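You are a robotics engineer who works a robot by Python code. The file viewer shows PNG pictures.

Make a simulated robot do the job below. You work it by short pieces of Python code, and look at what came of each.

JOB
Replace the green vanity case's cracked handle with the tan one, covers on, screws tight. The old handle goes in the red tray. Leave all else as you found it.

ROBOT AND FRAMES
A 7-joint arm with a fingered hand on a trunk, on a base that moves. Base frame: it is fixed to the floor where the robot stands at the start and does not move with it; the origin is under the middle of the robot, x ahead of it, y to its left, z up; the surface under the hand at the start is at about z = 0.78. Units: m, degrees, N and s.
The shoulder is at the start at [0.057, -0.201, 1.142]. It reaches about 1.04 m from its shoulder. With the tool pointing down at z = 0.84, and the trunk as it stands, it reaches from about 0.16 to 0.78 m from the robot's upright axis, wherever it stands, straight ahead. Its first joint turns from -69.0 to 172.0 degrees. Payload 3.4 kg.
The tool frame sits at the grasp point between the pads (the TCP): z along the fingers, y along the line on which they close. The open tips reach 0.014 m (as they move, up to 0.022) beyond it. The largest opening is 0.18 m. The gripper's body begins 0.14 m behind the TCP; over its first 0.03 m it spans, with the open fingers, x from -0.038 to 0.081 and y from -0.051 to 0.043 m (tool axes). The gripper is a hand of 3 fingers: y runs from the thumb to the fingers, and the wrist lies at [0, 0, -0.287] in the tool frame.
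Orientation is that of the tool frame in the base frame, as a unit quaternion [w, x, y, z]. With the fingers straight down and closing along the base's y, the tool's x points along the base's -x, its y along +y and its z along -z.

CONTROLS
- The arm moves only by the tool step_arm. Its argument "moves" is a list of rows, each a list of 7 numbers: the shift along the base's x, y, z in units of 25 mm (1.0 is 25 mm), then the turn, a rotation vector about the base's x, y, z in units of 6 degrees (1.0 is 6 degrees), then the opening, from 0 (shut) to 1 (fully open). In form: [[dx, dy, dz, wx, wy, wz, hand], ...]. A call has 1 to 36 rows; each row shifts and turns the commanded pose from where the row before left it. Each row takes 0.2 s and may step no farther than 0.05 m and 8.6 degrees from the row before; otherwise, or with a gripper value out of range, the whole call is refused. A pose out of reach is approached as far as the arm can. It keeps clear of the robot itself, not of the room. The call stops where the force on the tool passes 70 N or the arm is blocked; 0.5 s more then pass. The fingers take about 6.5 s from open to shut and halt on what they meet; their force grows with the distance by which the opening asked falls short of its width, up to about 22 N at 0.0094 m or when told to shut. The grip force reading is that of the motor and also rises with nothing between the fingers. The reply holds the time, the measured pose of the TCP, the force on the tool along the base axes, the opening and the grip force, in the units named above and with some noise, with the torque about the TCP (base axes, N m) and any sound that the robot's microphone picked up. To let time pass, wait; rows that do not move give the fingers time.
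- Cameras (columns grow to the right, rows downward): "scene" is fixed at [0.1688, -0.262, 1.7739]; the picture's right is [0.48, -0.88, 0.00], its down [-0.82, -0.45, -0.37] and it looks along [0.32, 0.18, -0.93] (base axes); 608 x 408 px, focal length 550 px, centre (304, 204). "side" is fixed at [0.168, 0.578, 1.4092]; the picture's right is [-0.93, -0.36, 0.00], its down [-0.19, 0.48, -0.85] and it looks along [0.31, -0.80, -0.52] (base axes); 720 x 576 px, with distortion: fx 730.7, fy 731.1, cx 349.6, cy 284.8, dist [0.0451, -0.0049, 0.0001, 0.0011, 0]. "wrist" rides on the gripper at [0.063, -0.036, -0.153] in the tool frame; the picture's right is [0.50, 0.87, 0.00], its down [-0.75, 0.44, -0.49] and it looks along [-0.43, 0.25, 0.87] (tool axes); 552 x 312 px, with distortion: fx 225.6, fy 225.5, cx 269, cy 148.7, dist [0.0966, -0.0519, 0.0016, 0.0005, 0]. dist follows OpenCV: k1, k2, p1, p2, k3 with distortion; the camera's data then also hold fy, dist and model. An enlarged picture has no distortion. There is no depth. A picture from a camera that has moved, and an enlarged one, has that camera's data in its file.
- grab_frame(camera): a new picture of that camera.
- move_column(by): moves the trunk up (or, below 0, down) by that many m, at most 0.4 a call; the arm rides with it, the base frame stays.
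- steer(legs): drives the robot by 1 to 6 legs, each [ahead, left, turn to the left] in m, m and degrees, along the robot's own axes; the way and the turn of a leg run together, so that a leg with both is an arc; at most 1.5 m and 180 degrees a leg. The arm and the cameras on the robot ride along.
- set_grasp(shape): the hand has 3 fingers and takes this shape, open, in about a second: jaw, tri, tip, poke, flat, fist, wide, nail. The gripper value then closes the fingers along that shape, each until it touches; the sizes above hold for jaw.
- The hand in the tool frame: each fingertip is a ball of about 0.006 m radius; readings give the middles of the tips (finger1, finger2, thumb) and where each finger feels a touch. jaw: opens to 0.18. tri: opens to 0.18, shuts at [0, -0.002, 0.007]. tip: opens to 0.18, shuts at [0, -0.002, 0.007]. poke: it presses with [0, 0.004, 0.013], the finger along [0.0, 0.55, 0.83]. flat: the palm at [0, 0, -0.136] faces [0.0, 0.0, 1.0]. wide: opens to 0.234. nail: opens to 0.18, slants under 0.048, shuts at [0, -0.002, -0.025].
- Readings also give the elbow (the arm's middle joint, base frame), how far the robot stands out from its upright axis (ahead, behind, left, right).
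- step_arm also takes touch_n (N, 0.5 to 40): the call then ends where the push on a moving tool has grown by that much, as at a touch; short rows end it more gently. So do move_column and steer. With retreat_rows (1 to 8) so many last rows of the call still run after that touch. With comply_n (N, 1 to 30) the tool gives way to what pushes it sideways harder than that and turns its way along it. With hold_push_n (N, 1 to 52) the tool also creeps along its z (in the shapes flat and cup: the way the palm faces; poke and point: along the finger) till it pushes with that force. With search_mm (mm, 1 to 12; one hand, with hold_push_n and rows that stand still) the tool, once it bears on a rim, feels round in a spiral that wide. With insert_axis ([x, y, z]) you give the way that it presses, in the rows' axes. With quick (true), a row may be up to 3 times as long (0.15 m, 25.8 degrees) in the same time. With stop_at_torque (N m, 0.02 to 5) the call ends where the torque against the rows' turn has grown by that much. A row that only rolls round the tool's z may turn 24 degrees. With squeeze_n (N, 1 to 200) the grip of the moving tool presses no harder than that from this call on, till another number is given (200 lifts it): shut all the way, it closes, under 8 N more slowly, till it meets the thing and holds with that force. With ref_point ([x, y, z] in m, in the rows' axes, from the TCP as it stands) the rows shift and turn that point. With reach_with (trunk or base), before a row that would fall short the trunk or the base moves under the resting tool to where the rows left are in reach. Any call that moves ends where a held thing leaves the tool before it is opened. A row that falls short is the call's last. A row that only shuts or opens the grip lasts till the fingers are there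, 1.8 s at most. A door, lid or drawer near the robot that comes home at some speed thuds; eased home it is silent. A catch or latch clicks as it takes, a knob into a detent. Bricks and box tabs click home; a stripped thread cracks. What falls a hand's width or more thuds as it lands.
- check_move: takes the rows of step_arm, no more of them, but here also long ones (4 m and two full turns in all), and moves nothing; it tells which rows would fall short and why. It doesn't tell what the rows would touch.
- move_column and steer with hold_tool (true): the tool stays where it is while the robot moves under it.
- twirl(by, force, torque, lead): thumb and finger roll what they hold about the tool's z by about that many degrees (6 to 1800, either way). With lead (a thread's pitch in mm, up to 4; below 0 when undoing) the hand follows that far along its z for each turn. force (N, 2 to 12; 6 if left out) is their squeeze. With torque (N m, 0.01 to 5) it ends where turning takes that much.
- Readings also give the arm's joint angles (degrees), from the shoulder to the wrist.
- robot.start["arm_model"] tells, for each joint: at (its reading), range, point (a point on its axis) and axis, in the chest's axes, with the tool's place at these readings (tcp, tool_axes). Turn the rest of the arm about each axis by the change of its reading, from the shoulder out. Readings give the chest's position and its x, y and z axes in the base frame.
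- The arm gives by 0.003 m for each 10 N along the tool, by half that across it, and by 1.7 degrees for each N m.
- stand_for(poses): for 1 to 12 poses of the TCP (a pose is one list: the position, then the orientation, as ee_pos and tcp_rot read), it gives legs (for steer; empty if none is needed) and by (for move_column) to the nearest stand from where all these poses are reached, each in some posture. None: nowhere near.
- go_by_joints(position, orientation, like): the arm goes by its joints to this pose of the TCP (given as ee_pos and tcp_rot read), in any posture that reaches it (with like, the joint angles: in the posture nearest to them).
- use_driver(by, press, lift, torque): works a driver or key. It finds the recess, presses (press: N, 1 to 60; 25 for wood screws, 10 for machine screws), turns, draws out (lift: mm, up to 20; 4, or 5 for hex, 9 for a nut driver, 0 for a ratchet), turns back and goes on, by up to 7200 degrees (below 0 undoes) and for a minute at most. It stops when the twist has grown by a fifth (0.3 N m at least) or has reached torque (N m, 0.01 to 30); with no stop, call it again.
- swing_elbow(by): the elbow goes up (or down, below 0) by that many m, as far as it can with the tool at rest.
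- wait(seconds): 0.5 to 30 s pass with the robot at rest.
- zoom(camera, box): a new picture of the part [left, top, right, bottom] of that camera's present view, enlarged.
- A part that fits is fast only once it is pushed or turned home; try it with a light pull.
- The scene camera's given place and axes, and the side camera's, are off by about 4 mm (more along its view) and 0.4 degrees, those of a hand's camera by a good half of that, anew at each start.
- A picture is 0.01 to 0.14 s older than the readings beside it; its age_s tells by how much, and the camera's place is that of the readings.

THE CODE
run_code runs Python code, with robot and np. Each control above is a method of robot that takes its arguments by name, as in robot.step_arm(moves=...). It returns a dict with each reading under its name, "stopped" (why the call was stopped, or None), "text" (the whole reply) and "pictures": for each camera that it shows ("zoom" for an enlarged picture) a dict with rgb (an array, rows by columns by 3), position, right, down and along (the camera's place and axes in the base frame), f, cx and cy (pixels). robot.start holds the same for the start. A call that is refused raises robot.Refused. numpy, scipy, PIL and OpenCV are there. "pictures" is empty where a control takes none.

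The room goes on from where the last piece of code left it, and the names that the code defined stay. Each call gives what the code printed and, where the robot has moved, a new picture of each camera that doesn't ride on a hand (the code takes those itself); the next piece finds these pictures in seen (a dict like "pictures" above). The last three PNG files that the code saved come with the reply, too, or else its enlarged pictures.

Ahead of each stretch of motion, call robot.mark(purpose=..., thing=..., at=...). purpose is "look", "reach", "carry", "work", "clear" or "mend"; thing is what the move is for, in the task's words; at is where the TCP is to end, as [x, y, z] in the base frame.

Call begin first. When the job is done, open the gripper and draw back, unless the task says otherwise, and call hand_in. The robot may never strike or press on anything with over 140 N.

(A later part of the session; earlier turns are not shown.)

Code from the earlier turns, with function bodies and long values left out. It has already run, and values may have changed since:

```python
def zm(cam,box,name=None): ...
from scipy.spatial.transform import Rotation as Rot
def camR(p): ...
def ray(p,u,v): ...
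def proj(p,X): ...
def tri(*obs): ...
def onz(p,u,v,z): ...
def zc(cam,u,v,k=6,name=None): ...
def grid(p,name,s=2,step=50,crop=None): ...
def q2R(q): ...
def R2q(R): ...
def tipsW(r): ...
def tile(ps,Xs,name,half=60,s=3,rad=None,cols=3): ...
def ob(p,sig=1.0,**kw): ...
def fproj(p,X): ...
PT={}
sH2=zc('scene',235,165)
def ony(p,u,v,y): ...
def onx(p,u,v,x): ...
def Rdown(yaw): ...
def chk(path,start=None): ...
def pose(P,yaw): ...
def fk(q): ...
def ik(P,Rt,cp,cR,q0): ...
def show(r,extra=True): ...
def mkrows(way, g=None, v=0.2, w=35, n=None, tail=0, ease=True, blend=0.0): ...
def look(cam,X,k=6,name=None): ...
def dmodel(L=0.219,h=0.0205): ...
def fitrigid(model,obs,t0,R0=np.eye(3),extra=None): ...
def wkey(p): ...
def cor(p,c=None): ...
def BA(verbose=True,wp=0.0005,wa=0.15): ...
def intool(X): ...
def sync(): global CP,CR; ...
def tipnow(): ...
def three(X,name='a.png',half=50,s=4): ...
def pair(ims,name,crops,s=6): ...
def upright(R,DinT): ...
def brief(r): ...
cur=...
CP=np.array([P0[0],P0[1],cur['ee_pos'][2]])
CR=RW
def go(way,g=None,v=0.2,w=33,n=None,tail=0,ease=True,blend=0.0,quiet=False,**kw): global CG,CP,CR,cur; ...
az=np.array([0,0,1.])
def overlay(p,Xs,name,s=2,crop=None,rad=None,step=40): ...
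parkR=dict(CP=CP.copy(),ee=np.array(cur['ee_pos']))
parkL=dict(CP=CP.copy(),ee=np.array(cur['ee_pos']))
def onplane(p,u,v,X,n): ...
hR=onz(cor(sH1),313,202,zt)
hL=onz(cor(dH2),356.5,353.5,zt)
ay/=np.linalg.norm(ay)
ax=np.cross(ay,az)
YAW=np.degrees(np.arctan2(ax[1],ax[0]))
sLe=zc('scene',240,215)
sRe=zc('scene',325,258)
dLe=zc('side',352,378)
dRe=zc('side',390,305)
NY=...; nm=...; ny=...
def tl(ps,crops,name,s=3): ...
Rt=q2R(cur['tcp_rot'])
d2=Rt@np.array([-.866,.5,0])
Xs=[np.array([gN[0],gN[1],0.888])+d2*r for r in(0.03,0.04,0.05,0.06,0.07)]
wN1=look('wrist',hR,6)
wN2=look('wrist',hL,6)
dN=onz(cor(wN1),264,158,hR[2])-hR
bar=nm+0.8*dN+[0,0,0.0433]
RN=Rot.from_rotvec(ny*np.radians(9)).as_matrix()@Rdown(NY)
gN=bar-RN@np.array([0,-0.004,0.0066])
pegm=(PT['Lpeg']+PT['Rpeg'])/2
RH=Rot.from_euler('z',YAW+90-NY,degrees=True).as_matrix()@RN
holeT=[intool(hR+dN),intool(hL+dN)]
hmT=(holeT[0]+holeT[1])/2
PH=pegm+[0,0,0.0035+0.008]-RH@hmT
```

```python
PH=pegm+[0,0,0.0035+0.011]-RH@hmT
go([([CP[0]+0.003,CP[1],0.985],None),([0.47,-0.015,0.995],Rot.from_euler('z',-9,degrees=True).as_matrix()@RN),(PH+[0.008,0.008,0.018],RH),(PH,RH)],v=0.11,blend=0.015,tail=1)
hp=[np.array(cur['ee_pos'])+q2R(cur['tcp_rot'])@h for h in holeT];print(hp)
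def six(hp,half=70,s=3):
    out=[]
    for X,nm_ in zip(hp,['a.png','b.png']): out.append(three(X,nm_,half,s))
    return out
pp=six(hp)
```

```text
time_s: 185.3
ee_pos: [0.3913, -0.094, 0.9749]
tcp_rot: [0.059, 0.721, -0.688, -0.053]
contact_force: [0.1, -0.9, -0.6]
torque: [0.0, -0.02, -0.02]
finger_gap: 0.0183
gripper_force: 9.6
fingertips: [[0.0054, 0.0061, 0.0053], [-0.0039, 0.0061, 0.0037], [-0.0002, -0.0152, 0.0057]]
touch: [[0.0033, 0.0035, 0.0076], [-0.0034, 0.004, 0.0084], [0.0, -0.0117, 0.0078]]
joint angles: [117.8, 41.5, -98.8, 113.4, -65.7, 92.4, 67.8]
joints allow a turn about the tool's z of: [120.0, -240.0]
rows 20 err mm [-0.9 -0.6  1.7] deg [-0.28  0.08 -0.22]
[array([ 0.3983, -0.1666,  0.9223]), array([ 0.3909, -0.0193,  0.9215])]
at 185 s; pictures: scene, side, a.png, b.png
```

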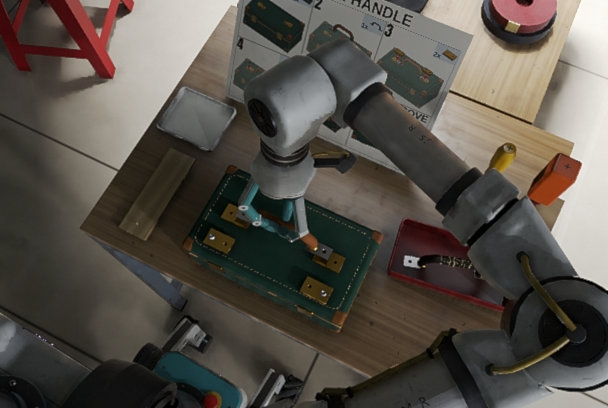

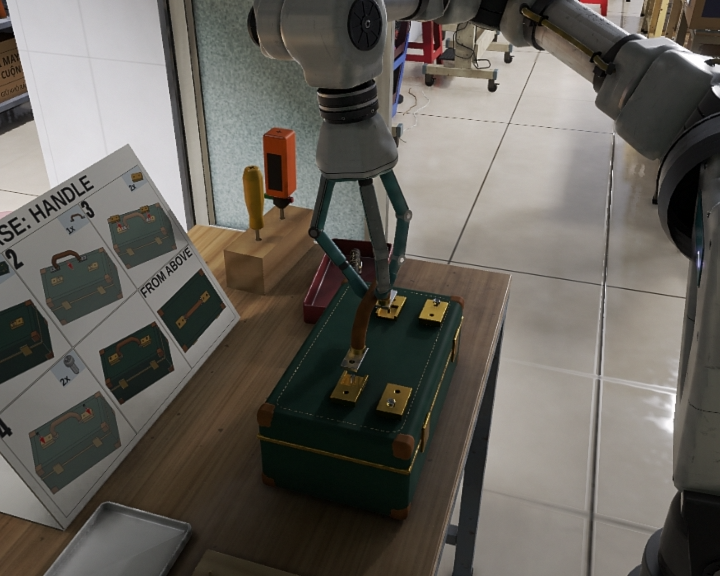

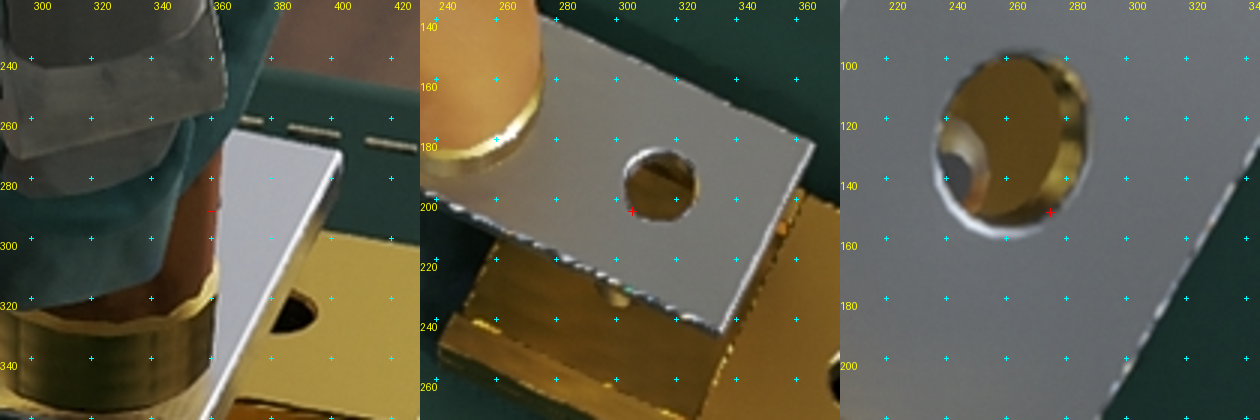

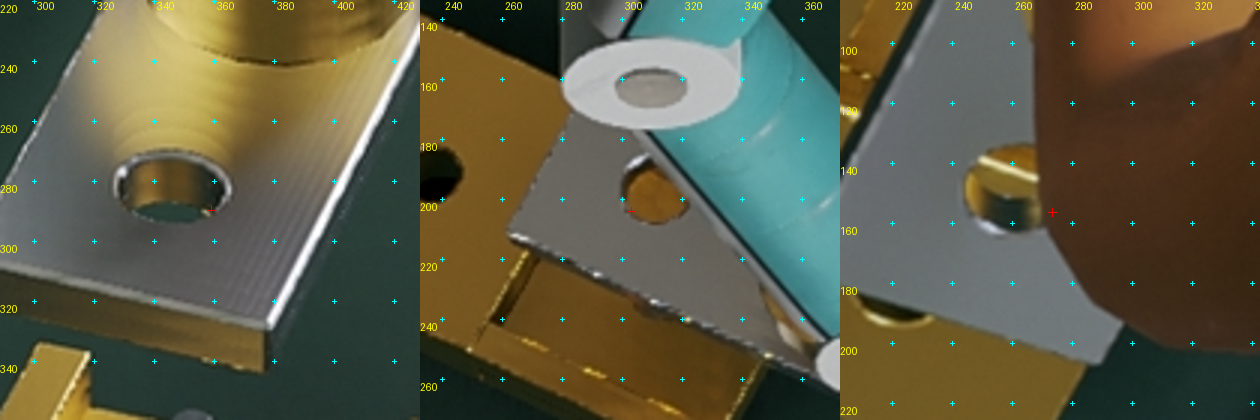

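```python
tl([pp[1][0],pp[0][0]],[(260,160,480,350),(250,240,430,430)],'a.png')
def hmodel(w=.00965,e=.0107,a=.0738):
    return dict(L=[0,a,0],R=[0,-a,0],Ln=[-w,a+e,0],Lf=[w,a+e,0],Rn=[-w,-a-e,0],Rf=[w,-a-e,0],Lin=[-w,a+e-.0401,0],Rin=[-w,-a-e+.0401,0],Rif=[w,-a-e+.0401,0])
oh=[('R',pp[0][1],315,195),('Rf',pp[0][1],366,181.5),('Rn',pp[0][1],335.5,244.5),('Rn',pp[0][0],403,271.5),
    ('L',pp[1][0],346,281.5),('Ln',pp[1][0],378,329.5),('L',pp[1][1],311.5,196.5),('Ln',pp[1][1],262,212.5)]
RC=np.array([ax,ay,az]).T
tH,RHn=fitrigid(hmodel(),oh,pegm+[0,0,.015],RC)
print(RC.T@(tH-pegm),np.degrees(Rot.from_matrix(RC.T@RHn).as_rotvec()))
```

```text
res {'Rsc': 0.5, 'Rfsc': 0.9, 'Rnsc': 0.1, 'Rnsi': 0.4, 'Lsi': 0.1, 'Lnsi': 0.6, 'Lsc': 0.6, 'Lnsc': 1.4} []
[ 0.0021 -0.0021  0.0161] [-0.0812 -4.6893  0.136 ]
at 185 s; pictures: a.png
```

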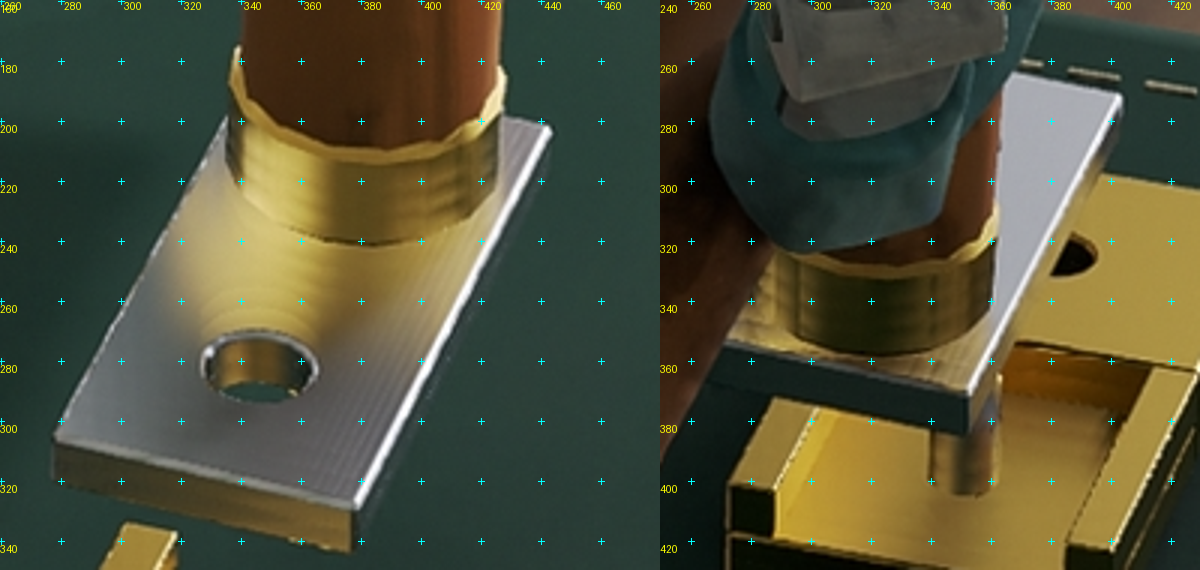

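```python
oh+=[('Lf',pp[1][0],278,305.5),('Lin',pp[1][0],443.5,202),('Rin',pp[0][0],353,369)]
tH,RHn=fitrigid(hmodel(),oh,pegm+[0,0,.015],RC)
print(RC.T@(tH-pegm),np.degrees(Rot.from_matrix(RC.T@RHn).as_rotvec()))
HinT=(intool(tH),q2R(cur['tcp_rot']).T@RHn)
def held(H): 
    R=q2R(cur['tcp_rot']);return np.array(cur['ee_pos'])+R@H[0],R@H[1]
Rn_=RC@HinT[1].T;Pn=pegm+[0,0,0.0035+0.001]-Rn_@HinT[0]
go([(Pn+[0,0,0.004],Rn_),(Pn,Rn_)],v=0.02,w=8,tail=1)
t_,R_=held(HinT);print(RC.T@(t_-pegm),np.degrees(Rot.from_matrix(RC.T@R_).as_rotvec()))
pp=six([t_+R_@np.array(hmodel()[k]) for k in 'RL'])
```

```text
res {'Rsc': 0.6, 'Rfsc': 0.5, 'Rnsc': 0.4, 'Rnsi': 0.7, 'Lsi': 1.0, 'Lnsi': 1.2, 'Lsc': 0.8, 'Lnsc': 1.6, 'Lfsi': 0.7, 'Linsi': 0.8, 'Rinsi': 0.6} []
[ 0.0021 -0.0021  0.0159] [-0.069  -2.2454  0.1663]
time_s: 186.4
ee_pos: [0.3907, -0.092, 0.9656]
tcp_rot: [0.07, 0.716, -0.691, -0.067]
contact_force: [-0.1, 0.0, 0.5]
torque: [-0.03, -0.03, 0.04]
finger_gap: 0.019
gripper_force: 11.8
fingertips: [[0.0054, 0.0061, 0.0053], [-0.0039, 0.0061, 0.0037], [-0.0002, -0.0152, 0.0057]]
touch: [[0.0041, 0.0043, 0.0091], [-0.0031, 0.0041, 0.0087], [0.0, -0.013, 0.0076]]
joint angles: [116.2, 41.1, -99.5, 112.3, -65.2, 92.2, 67.6]
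joints allow a turn about the tool's z of: [130.0, -240.0]
rows 5 err mm [-0.5 -0.1  1.9] deg [ 0.18 -0.21 -0.51]
[-0.0003  0.0001  0.0064] [ 0.1674 -0.2201 -0.5074]
at 186 s; pictures: scene, side, a.png, b.png
```

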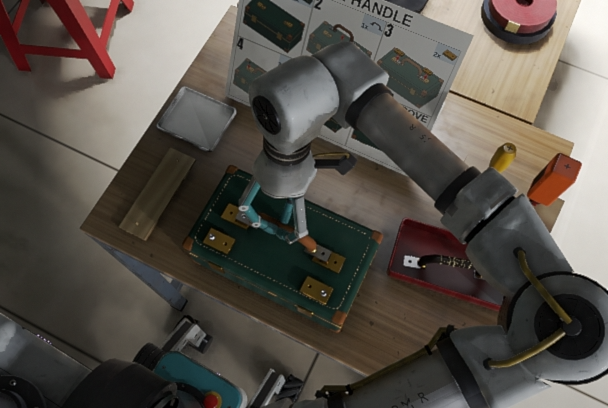

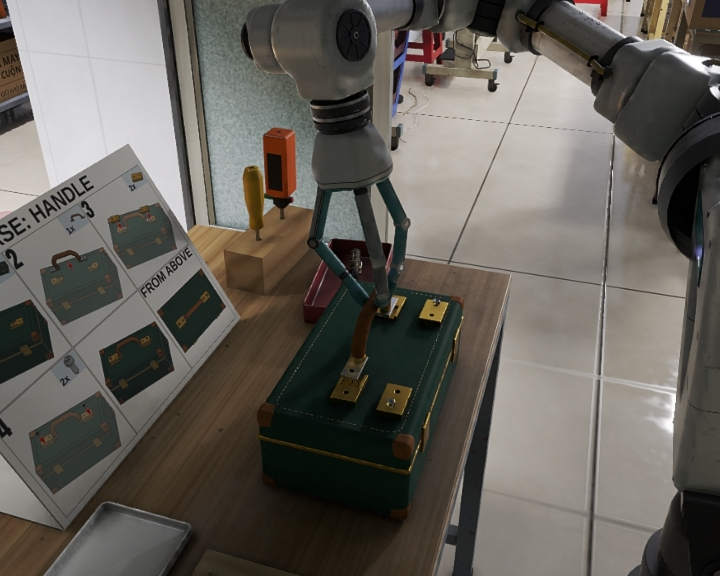

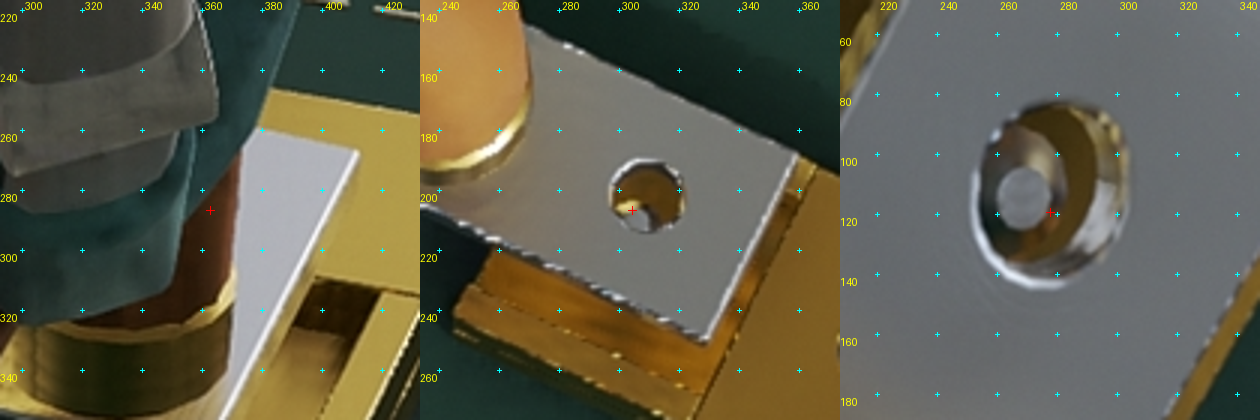

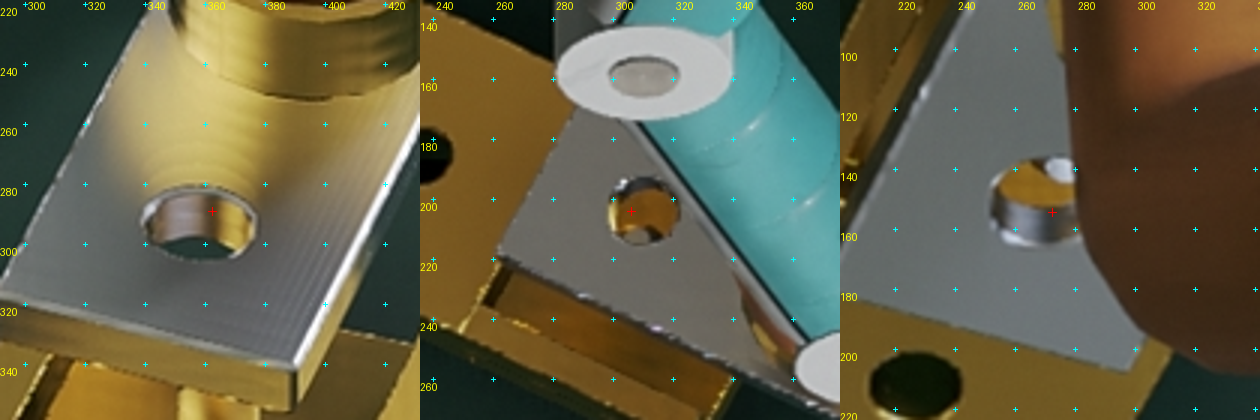

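```python
oh=[('R',pp[0][1],309,199),('Rf',pp[0][1],360,185),('Rn',pp[0][1],329.5,248),('Rn',pp[0][0],412,267),
    ('L',pp[1][0],358,293.5),('Ln',pp[1][0],390,341.5),('L',pp[1][1],310.5,204),('Ln',pp[1][1],260.5,220)]
tH,RHn=fitrigid(hmodel(),oh,pegm+[0,0,.005],RC)
e_=RC.T@(tH-pegm);r_=np.degrees(Rot.from_matrix(RC.T@RHn).as_rotvec());print(e_,r_)
HinT=(intool(tH),q2R(cur['tcp_rot']).T@RHn)
dRot=Rot.from_rotvec(np.radians(ax*(-r_[0])+az*(-r_[2]))).as_matrix()
P1=CP-ax*e_[0]-ay*e_[1]+(CR@HinT[0]-dRot@CR@HinT[0])
go([(P1+[0,0,-0.001],dRot@CR),(P1+[0,0,-e_[2]-0.0062-0.005],None)],v=0.008,ease=False,touch_n=3)
t_,R_=held(HinT);print(RC.T@(t_-pegm),np.degrees(Rot.from_matrix(RC.T@R_).as_rotvec()))
pp=six([PT[k]-[0,0,.006] for k in ['Rpeg','Lpeg']],half=100,s=2)
```

```text
res {'Rsc': 1.4, 'Rfsc': 0.7, 'Rnsc': 0.5, 'Rnsi': 1.4, 'Lsi': 0.5, 'Lnsi': 1.1, 'Lsc': 0.6, 'Lnsc': 2.0} []
[ 0.0013 -0.0005  0.0058] [-0.6705 -4.9861 -0.0196]
time_s: 189.1
ee_pos: [0.3903, -0.0909, 0.9524]
tcp_rot: [0.069, 0.717, -0.69, -0.072]
contact_force: [-0.3, -1.0, -0.5]
torque: [-0.01, -0.01, -0.03]
finger_gap: 0.0199
gripper_force: 12.0
fingertips: [[0.0049, 0.006, 0.0043], [-0.0039, 0.0061, 0.0037], [-0.0002, -0.0152, 0.0057]]
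touch: [[0.0046, 0.004, 0.0087], [-0.0026, 0.0045, 0.0087], [-0.0003, -0.0131, 0.0084]]
joint angles: [114.9, 41.5, -99.7, 112.6, -66.1, 91.3, 67.3]
joints allow a turn about the tool's z of: [110.0, -240.0]
stopped in row 11: the force on the tool changed by as much as was asked; the commanded pose now lies on the row's line, as far along as the tool got
rows 12 err mm [0.4 1.2 0. ] deg [ 0.    0.09 -0.41]
[ 0.0006  0.0011 -0.0074] [-0.1559 -4.6808  0.0734]
at 189 s; pictures: scene, side, a.png, b.png
```

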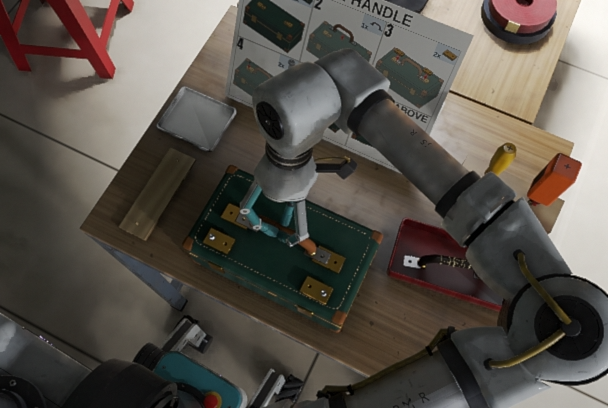

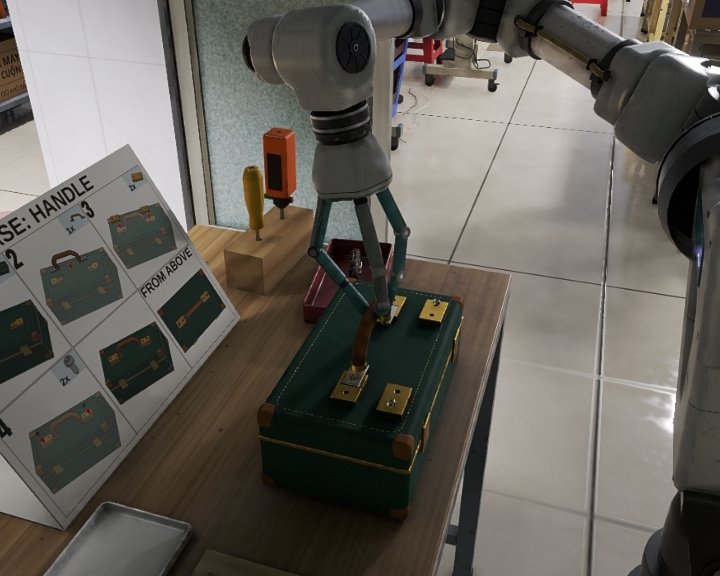

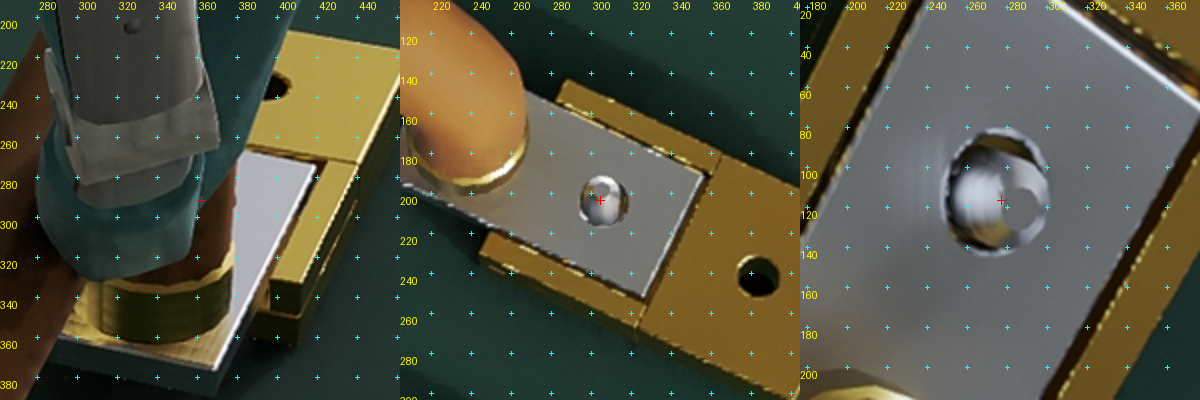

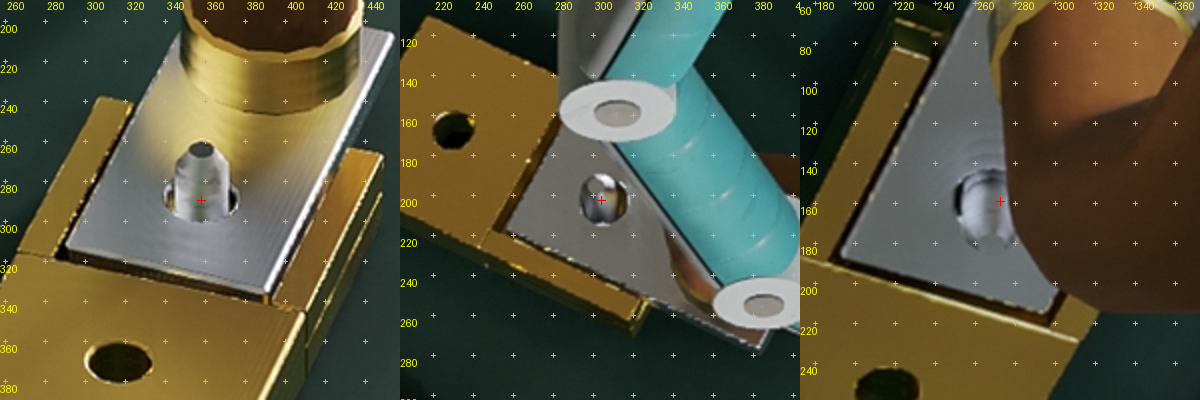

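```python
cl=parkL['ee']-ay*.006;cl[2]=0.90;cr=parkR['ee']+ay*.008;cr[2]=0.90
sPL,dPL,sPR,dPR=look('scene',cl),look('side',cl),look('scene',cr),look('side',cr)
tl([sPL,dPL],[(195,110,415,295),(240,180,480,420)],'a.png');tl([sPR,dPR],[(195,110,415,295),(250,195,470,400)],'b.png')
```

```text
at 189 s; pictures: a.png, b.png
```

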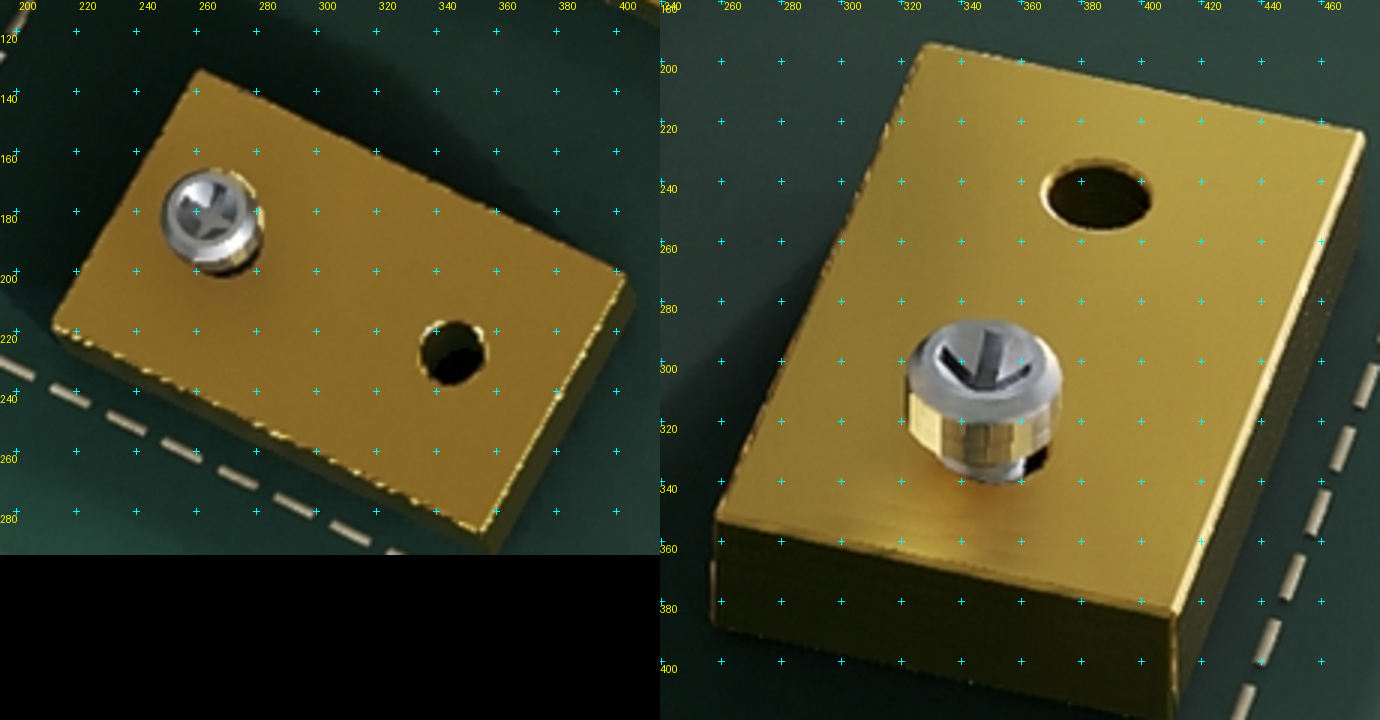

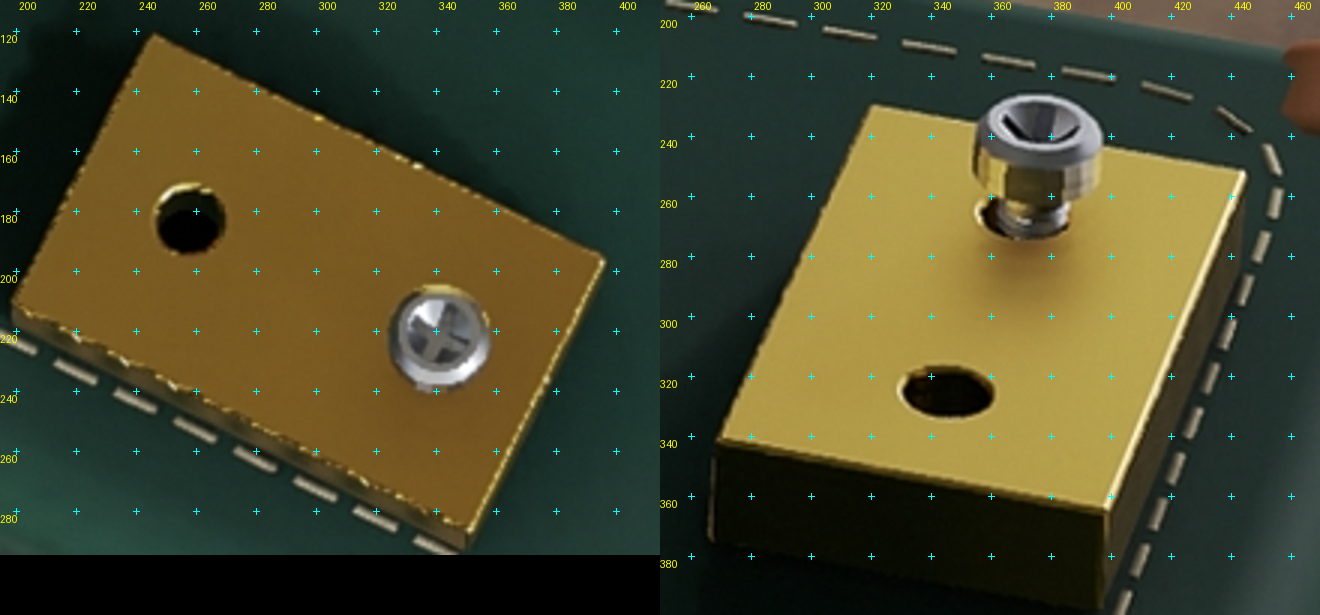

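```python
def cmodel(side):
    s=1 if side=='R' else -1;w=.01378*s
    return dict(p=[0,0,0],h=[0,-.0239,0],s=[0,-.0239,.0041],of=[w,-.0348,0],on=[-w,-.0348,0],If=[w,.0108,0],In=[-w,.0108,0],ofb=[w,-.0348,-.0088],onb=[-w,-.0348,-.0088],Ifb=[w,.0108,-.0088],Inb=[-w,.0108,-.0088])
RCL=np.array([-ax,-ay,az]).T
tPL,RPL=fitrigid(cmodel('L'),[('of',sPL,261,132.5),('on',sPL,211.5,218),('In',sPL,355.5,287),('If',sPL,403.5,201),('p',sPL,345.5,227),('If',dPL,328.5,193.5),('In',dPL,474.5,224),('on',dPL,411,383.5),('of',dPL,258,351),('p',dPL,385,244)],cl,RCL)
tPR,RPR=fitrigid(cmodel('R'),[('If',sPR,245.5,120.5),('In',sPR,198,210),('on',sPR,351,286.5),('of',sPR,396.5,195.5),('p',sPR,257.5,182.5),('of',dPR,320.5,229),('on',dPR,445,251.5),('In',dPR,398.5,365),('If',dPR,268,340),('p',dPR,345,325)],cr,RC)
for t_,R_,R0 in[(tPL,RPL,RCL),(tPR,RPR,RC)]: print(t_,np.degrees(Rot.from_matrix(R_@R0.T).as_rotvec()))
def covergrasp(t_,R_):
    y=R_[:,1].copy();y[2]=0;y/=np.linalg.norm(y)
    P=t_+y*(-0.0348+0.0185);P[2]=t_[2]+0.0048
    return P,Rdown(np.degrees(np.arctan2(y[1],y[0]))-90)
gPL,RgL=covergrasp(tPL,RPL);gPR,RgR=covergrasp(tPR,RPR);gPL[0]-=0.0005;print(gPL,gPR,parkL,parkR)
robot.mark(purpose='clear',thing='tan handle',at=[float(x) for x in CP+[0,0,0.03]])
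go([(CP,None)],g=0.25,n=1,quiet=True);print(cur['finger_gap'])
robot.mark(purpose='reach',thing='left cover',at=[float(x) for x in gPL])
go([(CP+[0.003,0,0.024],None),([0.345,-0.005,0.98],Rdown(YAW+160)),(gPL+[0,0,0.04],RgL),(gPL+[0,0,0.004],RgL)],v=0.11,w=42,blend=0.008,quiet=True)
go([(gPL+[0,0,-0.004],None)],v=0.01,ease=False,touch_n=2)
look('side',gPL+ax*.02,6,'a.png');look('wrist',gPL-ay*.005-[0,0,.004],4,'b.png');look('scene',pegm,4,'c.png');
```

```text
res {'ofsc': 0.2, 'onsc': 0.9, 'Insc': 0.1, 'Ifsc': 0.2, 'psc': 0.4, 'Ifsi': 0.7, 'Insi': 0.5, 'onsi': 0.3, 'ofsi': 0.4, 'psi': 0.9} []
res {'Ifsc': 0.6, 'Insc': 0.5, 'onsc': 0.4, 'ofsc': 0.3, 'psc': 0.3, 'ofsi': 0.5, 'onsi': 0.3, 'Insi': 0.5, 'Ifsi': 0.2, 'psi': 0.1} []
[ 0.3391 -0.0154  0.9001] [ 0.0482 -0.0562  0.1331]
[ 0.3448 -0.1727  0.9003] [-0.0066 -0.1808 -0.6848]
[0.3377 0.0009 0.9049] [ 0.3454 -0.189   0.9051] {'CP': array([0.338 , 0.0042, 0.9046]), 'ee': array([0.3389, 0.0041, 0.9046])} {'CP': array([ 0.3455, -0.1941,  0.9042]), 'ee': array([ 0.3458, -0.1948,  0.9042])}
rows 1 err mm [ 0.2  1.  -0.1] deg [ 0.08  0.17 -0.42]
0.0441
rows 17 err mm [-0.   0.3 -0.3] deg [ 0.11  0.   -0.19]
time_s: 195.9
ee_pos: [0.3389, 0.0014, 0.9032]
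tcp_rot: [-0.001, 1.0, 0.024, 0.0]
contact_force: [-0.5, -0.3, 0.4]
torque: [0.02, 0.01, 0.04]
finger_gap: 0.0448
gripper_force: 0.1
fingertips: [[0.0236, 0.0144, 0.0065], [-0.0253, 0.0141, 0.0072], [0.0001, -0.0286, 0.0076]]
touch: [[0.0252, 0.014, 0.0146], -, -]
joint angles: [105.5, 26.6, -91.1, 123.3, -81.9, 88.2, 3.7]
joints allow a turn about the tool's z of: [170.0, -170.0]
stopped in row 4: the force on the tool changed by as much as was asked; the commanded pose now lies on the row's line, as far along as the tool got
rows 4 err mm [1.2 0.5 0. ] deg [ 0.11  0.   -0.31]
at 196 s; pictures: scene, side, a.png, b.png, c.png
```

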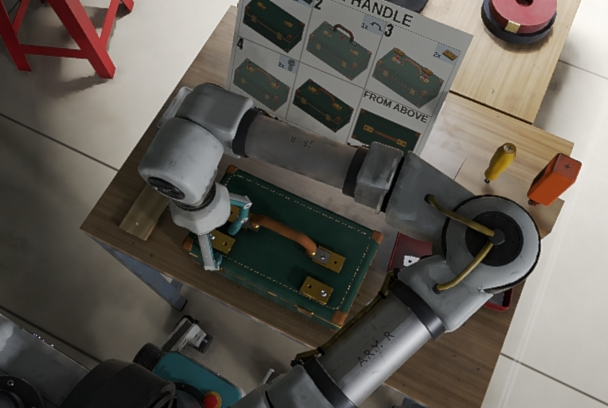

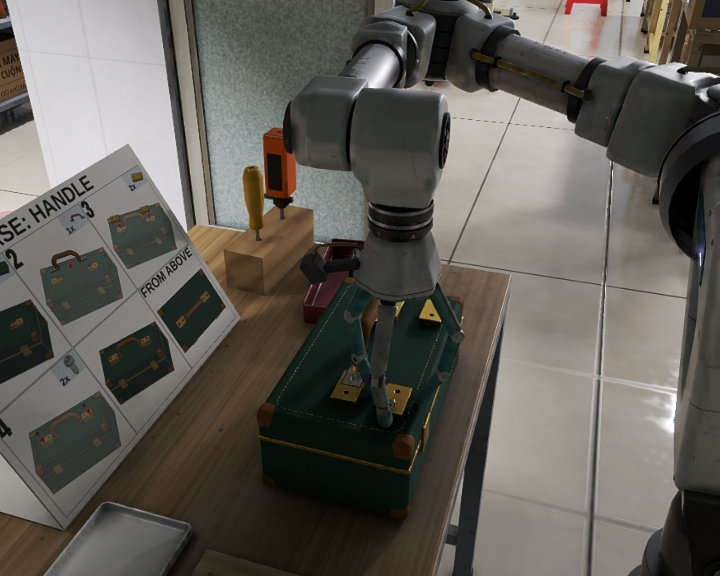

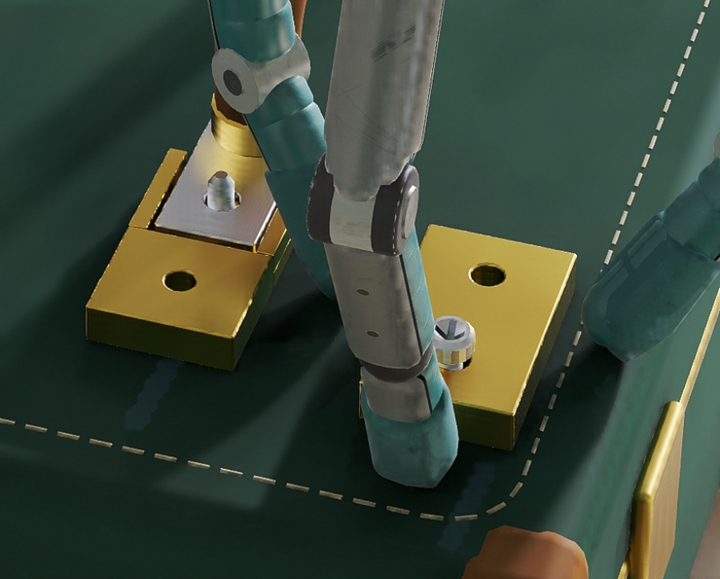

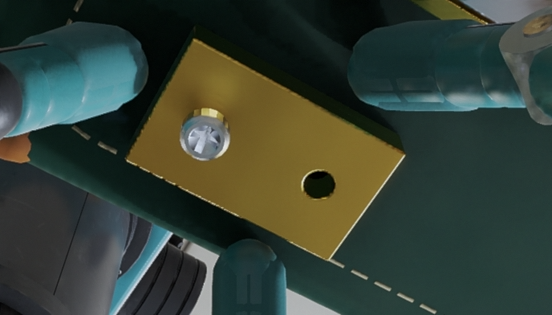

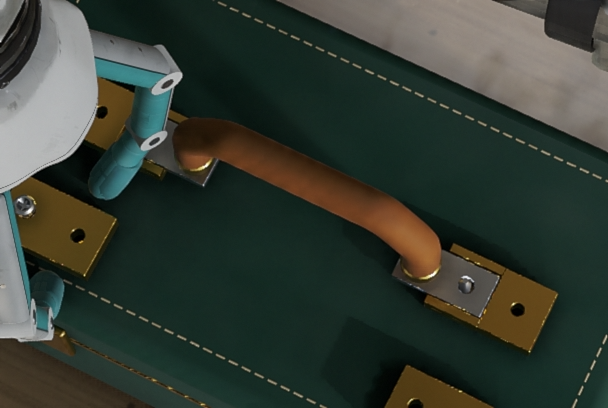

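```python
go([(CP+[-0.0012,0,0.0014],None)],n=1,quiet=True);print(cur.get('touch'))
go([(CP,None)],g=0.0,n=1,tail=2,squeeze_n=9)
look('wrist',gPL-ay*.005-[0,0,.004],4,'a.png')
CinT=(intool(tPL)+[0,0.002,0],q2R(cur['tcp_rot']).T@RPL)
tgtL=np.array([PT['Lpeg'][0],PT['Lpeg'][1],0.9085])
Rn_=Rdown(YAW+180);Pn=tgtL+ay*0.001+[0,0,0.0095]-Rn_@CinT[0]
if 0.024<cur['finger_gap']<0.036:
    robot.mark(purpose='carry',thing='left cover onto its peg',at=[float(x) for x in Pn-[0,0,0.0095]])
    go([([CP[0],CP[1]+0.003,Pn[2]+0.003],None),(Pn-ax*0.012+ay*0.004+[0,0,0.003],Rn_),(Pn,Rn_)],v=0.06,blend=0.006,tail=1)
t_,R_=held(CinT);cc=t_+ay*0.012
cs_=[look('side',cc),look('scene',cc),look('wrist',cc,5)]
Xs=[t_+R_@np.array(v) for k,v in cmodel('L').items() if k in('p','of','on','If','In')]
tl(cs_[:2],[(230,170,490,460),(195,110,415,305)],'b.png');overlay(cs_[2],Xs,'c.png',2.5)
```

```text
rows 1 err mm [ 0.2 -0.2  1.8] deg [ 0.11  0.   -0.31]
None
time_s: 198.5
ee_pos: [0.3367, 0.0007, 0.9062]
tcp_rot: [-0.001, 1.0, 0.024, 0.0]
contact_force: [-0.4, 0.7, 0.1]
mean force: [-0.04, 0.27, 0.0]
torque: [-0.01, -0.02, -0.02]
finger_gap: 0.029
gripper_force: 6.3
fingertips: [[0.0179, 0.0109, 0.0071], [-0.0182, 0.0101, 0.0061], [-0.0001, -0.0191, 0.007]]
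touch: [[0.0145, 0.0103, 0.0068], [-0.0146, 0.0106, 0.0071], [0.0003, -0.015, 0.007]]
joint angles: [105.7, 26.6, -90.9, 123.6, -81.8, 88.3, 4.0]
joints allow a turn about the tool's z of: [170.0, -170.0]
rows 3 err mm [ 0.2 -0.2  1.6] deg [ 0.11  0.   -0.31]
time_s: 200.7
ee_pos: [0.3892, 0.0011, 0.9246]
tcp_rot: [-0.004, 1.0, 0.025, 0.0]
contact_force: [-0.4, -0.4, -0.8]
torque: [0.02, 0.0, 0.0]
finger_gap: 0.0298
gripper_force: 9.1
fingertips: [[0.0173, 0.01, 0.0074], [-0.0174, 0.0116, 0.0071], [-0.0002, -0.0168, 0.0062]]
touch: [[0.0146, 0.011, 0.0073], [-0.0141, 0.0111, 0.0063], [0.0, -0.0132, 0.007]]
joint angles: [106.0, 28.1, -89.4, 115.8, -80.8, 90.6, -5.0]
joints allow a turn about the tool's z of: [180.0, -160.0]
rows 9 err mm [-0.   0.4  0.5] deg [ 0.46  0.01 -0.06]
at 201 s; pictures: scene, side, a.png, b.png, c.png
```

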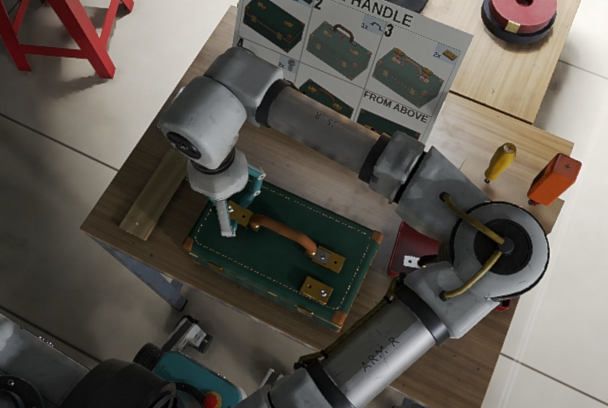

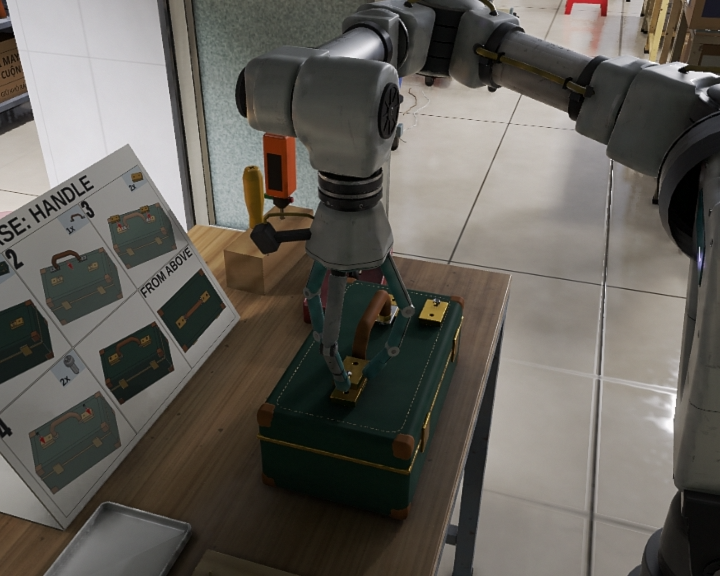

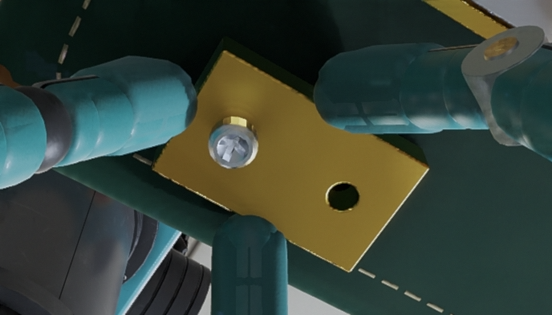

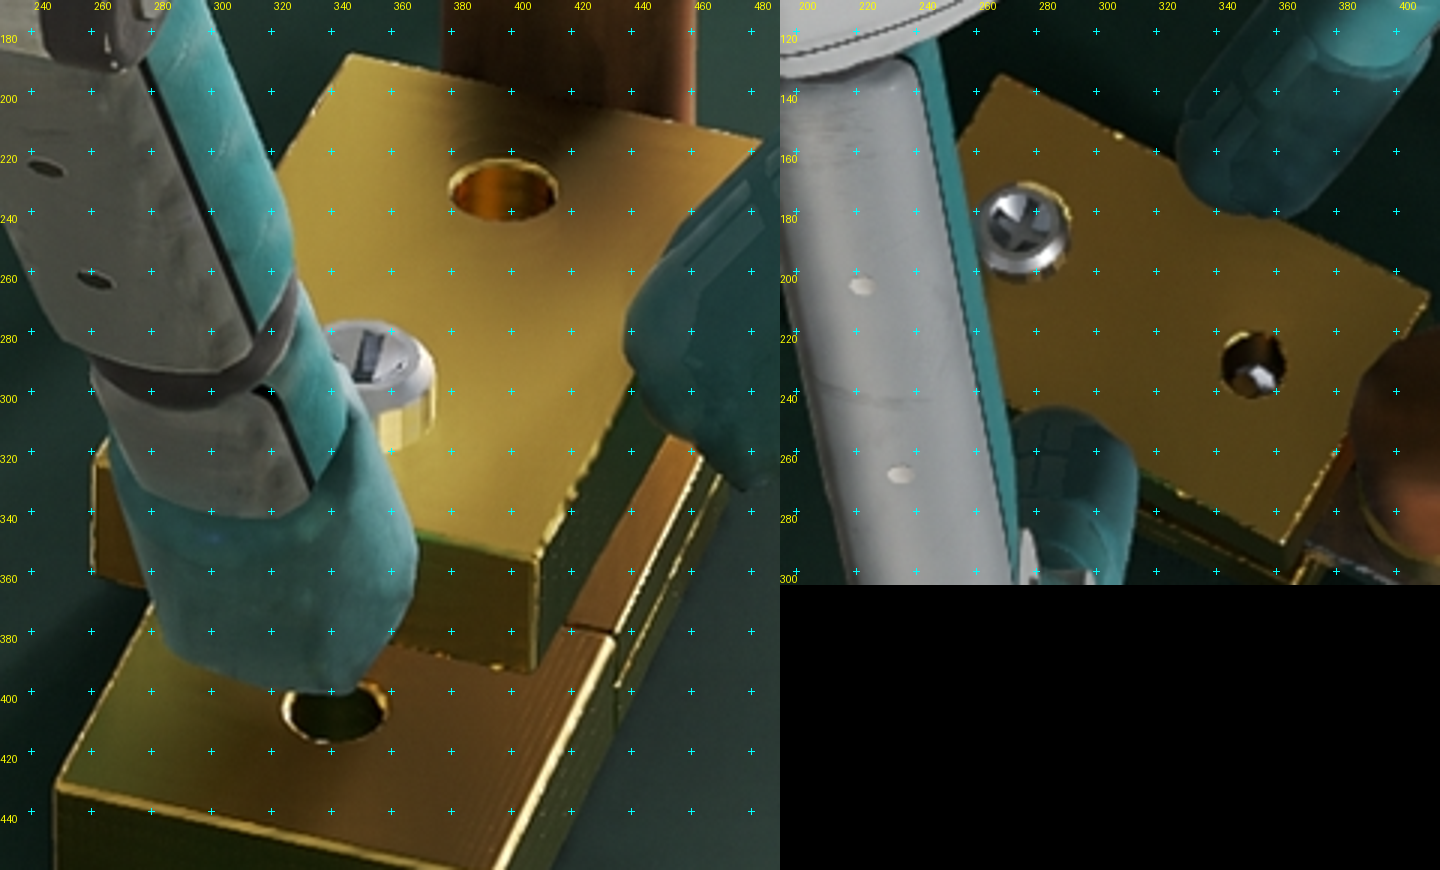

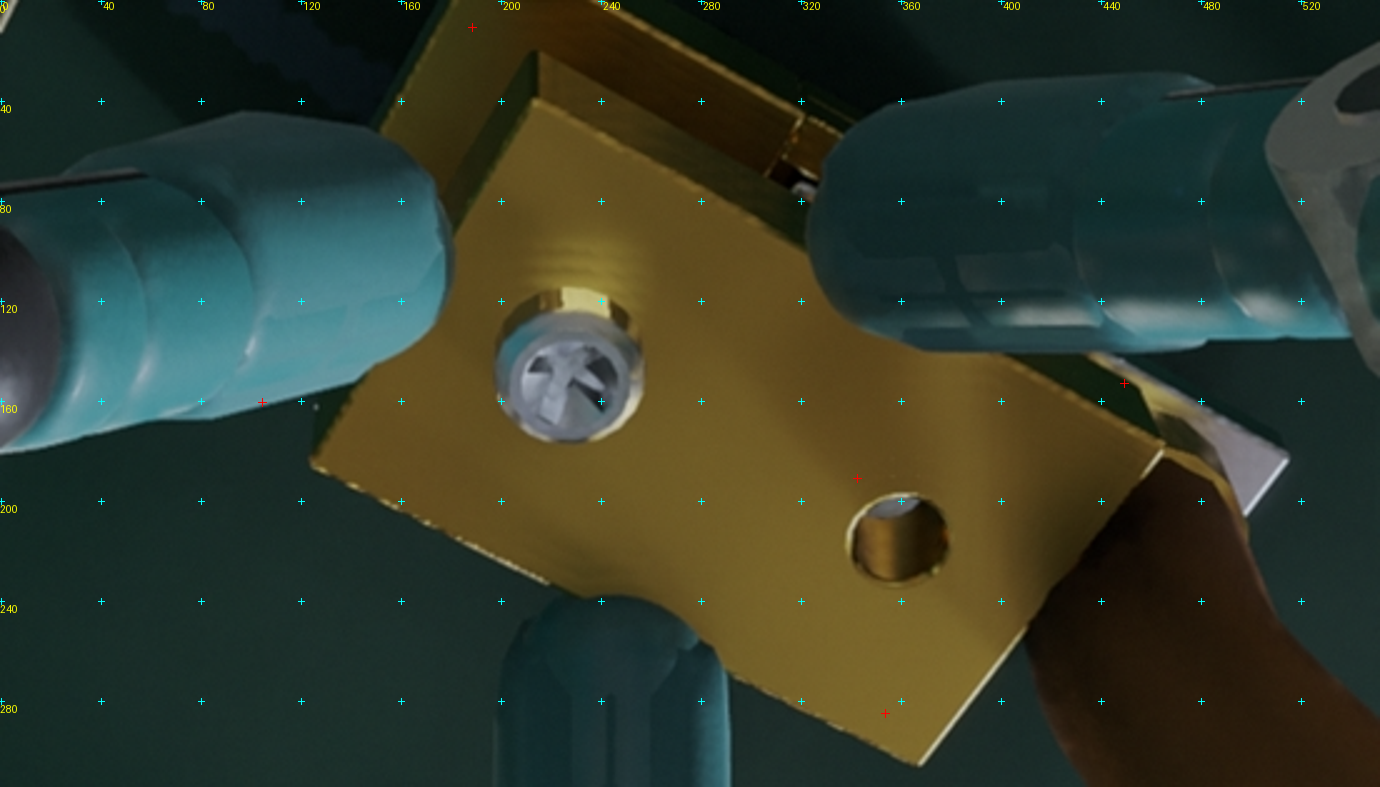

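```python
oc=[('If',cs_[0],346,187.5),('In',cs_[0],484,216.5),('on',cs_[0],408.5,355.5),('of',cs_[0],261,323.5),('p',cs_[0],397.5,232.5),('onb',cs_[0],407,393.5),
    ('of',cs_[1],268,133.5),('If',cs_[1],411.5,207.5),('In',cs_[1],362,290.5),('p',cs_[1],352.5,230.5)]
tC,RCn=fitrigid(cmodel('L'),oc,t_,RCL)
print('peg hole vs peg (case axes)',RC.T@(tC+RCn@[0,0,-.0088]-PT['Lpeg']),'screw vs hole',RC.T@(tC+RCn@[0,-.0239,-.0116]-PT['Lh']),np.degrees(Rot.from_matrix(RC.T@RCn@RCL.T@RC).as_rotvec()))
ow=[('of',cs_[2],213,38),('on',cs_[2],123,185),('In',cs_[2],368,306),('If',cs_[2],466,178),('p',cs_[2],358.5,215)]
t2,R2=fitrigid(cmodel('L'),oc+ow,t_,RCL);print(t2-tC,np.degrees(Rot.from_matrix(RC.T@R2@RCL.T@RC).as_rotvec()))
```

```text
res {'Ifsi': 0.9, 'Insi': 2.4, 'onsi': 1.2, 'ofsi': 0.6, 'psi': 0.9, 'onbsi': 1.6, 'ofsc': 0.5, 'Ifsc': 0.8, 'Insc': 0.5, 'psc': 0.4} []
peg hole vs peg (case axes) [-0.0017 -0.0029  0.0046] screw vs hole [-0.0014 -0.0028  0.0092] [ 3.0431  0.4527 -0.8413]
res {'Ifsi': 0.6, 'Insi': 2.8, 'onsi': 1.1, 'ofsi': 0.6, 'psi': 0.9, 'onbsi': 1.9, 'ofsc': 1.3, 'Ifsc': 1.8, 'Insc': 1.2, 'psc': 1.2, 'ofwr': 0.3, 'onwr': 1.0, 'Inwr': 0.4, 'Ifwr': 1.0, 'pwr': 1.9} []
[-0.0002  0.0003  0.0002] [ 3.0687  0.4751 -0.9631]
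at 201 s; pictures: none, as the robot has not moved
```

```python
def align(tC,RCn,Rgoal,peg,h):
    global CinT
    CinT=(intool(tC),q2R(cur['tcp_rot']).T@RCn)
    Rn_=Rgoal@RCn.T@CR
    Rm=Rgoal@CinT[1].T
    Pn=peg+[0,0,0.0088+h]-Rm@CinT[0]+(CP-np.array(cur['ee_pos']))
    go([([Pn[0],Pn[1],max(CP[2]-0.001,Pn[2]+0.002)],Rn_),(Pn,Rn_)],v=0.012,w=8,tail=1,quiet=True)
    t_,R_=held(CinT);print(RC.T@(t_+R_@[0,0,-.0088]-peg),np.degrees(Rot.from_matrix(R_@Rgoal.T).as_rotvec()))
    return t_,R_
t_,R_=align(tC,RCn,RCL,PT['Lpeg'],0.0008)
def viewcover(t_,R_,side):
    cc=t_-R_[:,1]*0.012
    cs_=[look('side',cc),look('scene',cc)]
    Xs=[t_+R_@np.array(v) for k,v in cmodel(side).items() if k in('p','of','on','If','In')]
    overlay(cs_[0],Xs,'a.png',4,(230,170,490,430),step=20);overlay(cs_[1],Xs,'b.png',4,(195,110,415,305),step=20)
    return cs_
cs_=viewcover(t_,R_,'L')
```

```text
rows 6 err mm [-0.5  0.5  1.9] deg [ 0.17 -0.15 -0.09]
[-0.0004  0.0001  0.0024] [-0.288  -0.1695 -0.0361]
at 202 s; pictures: scene, side, a.png, b.png
```

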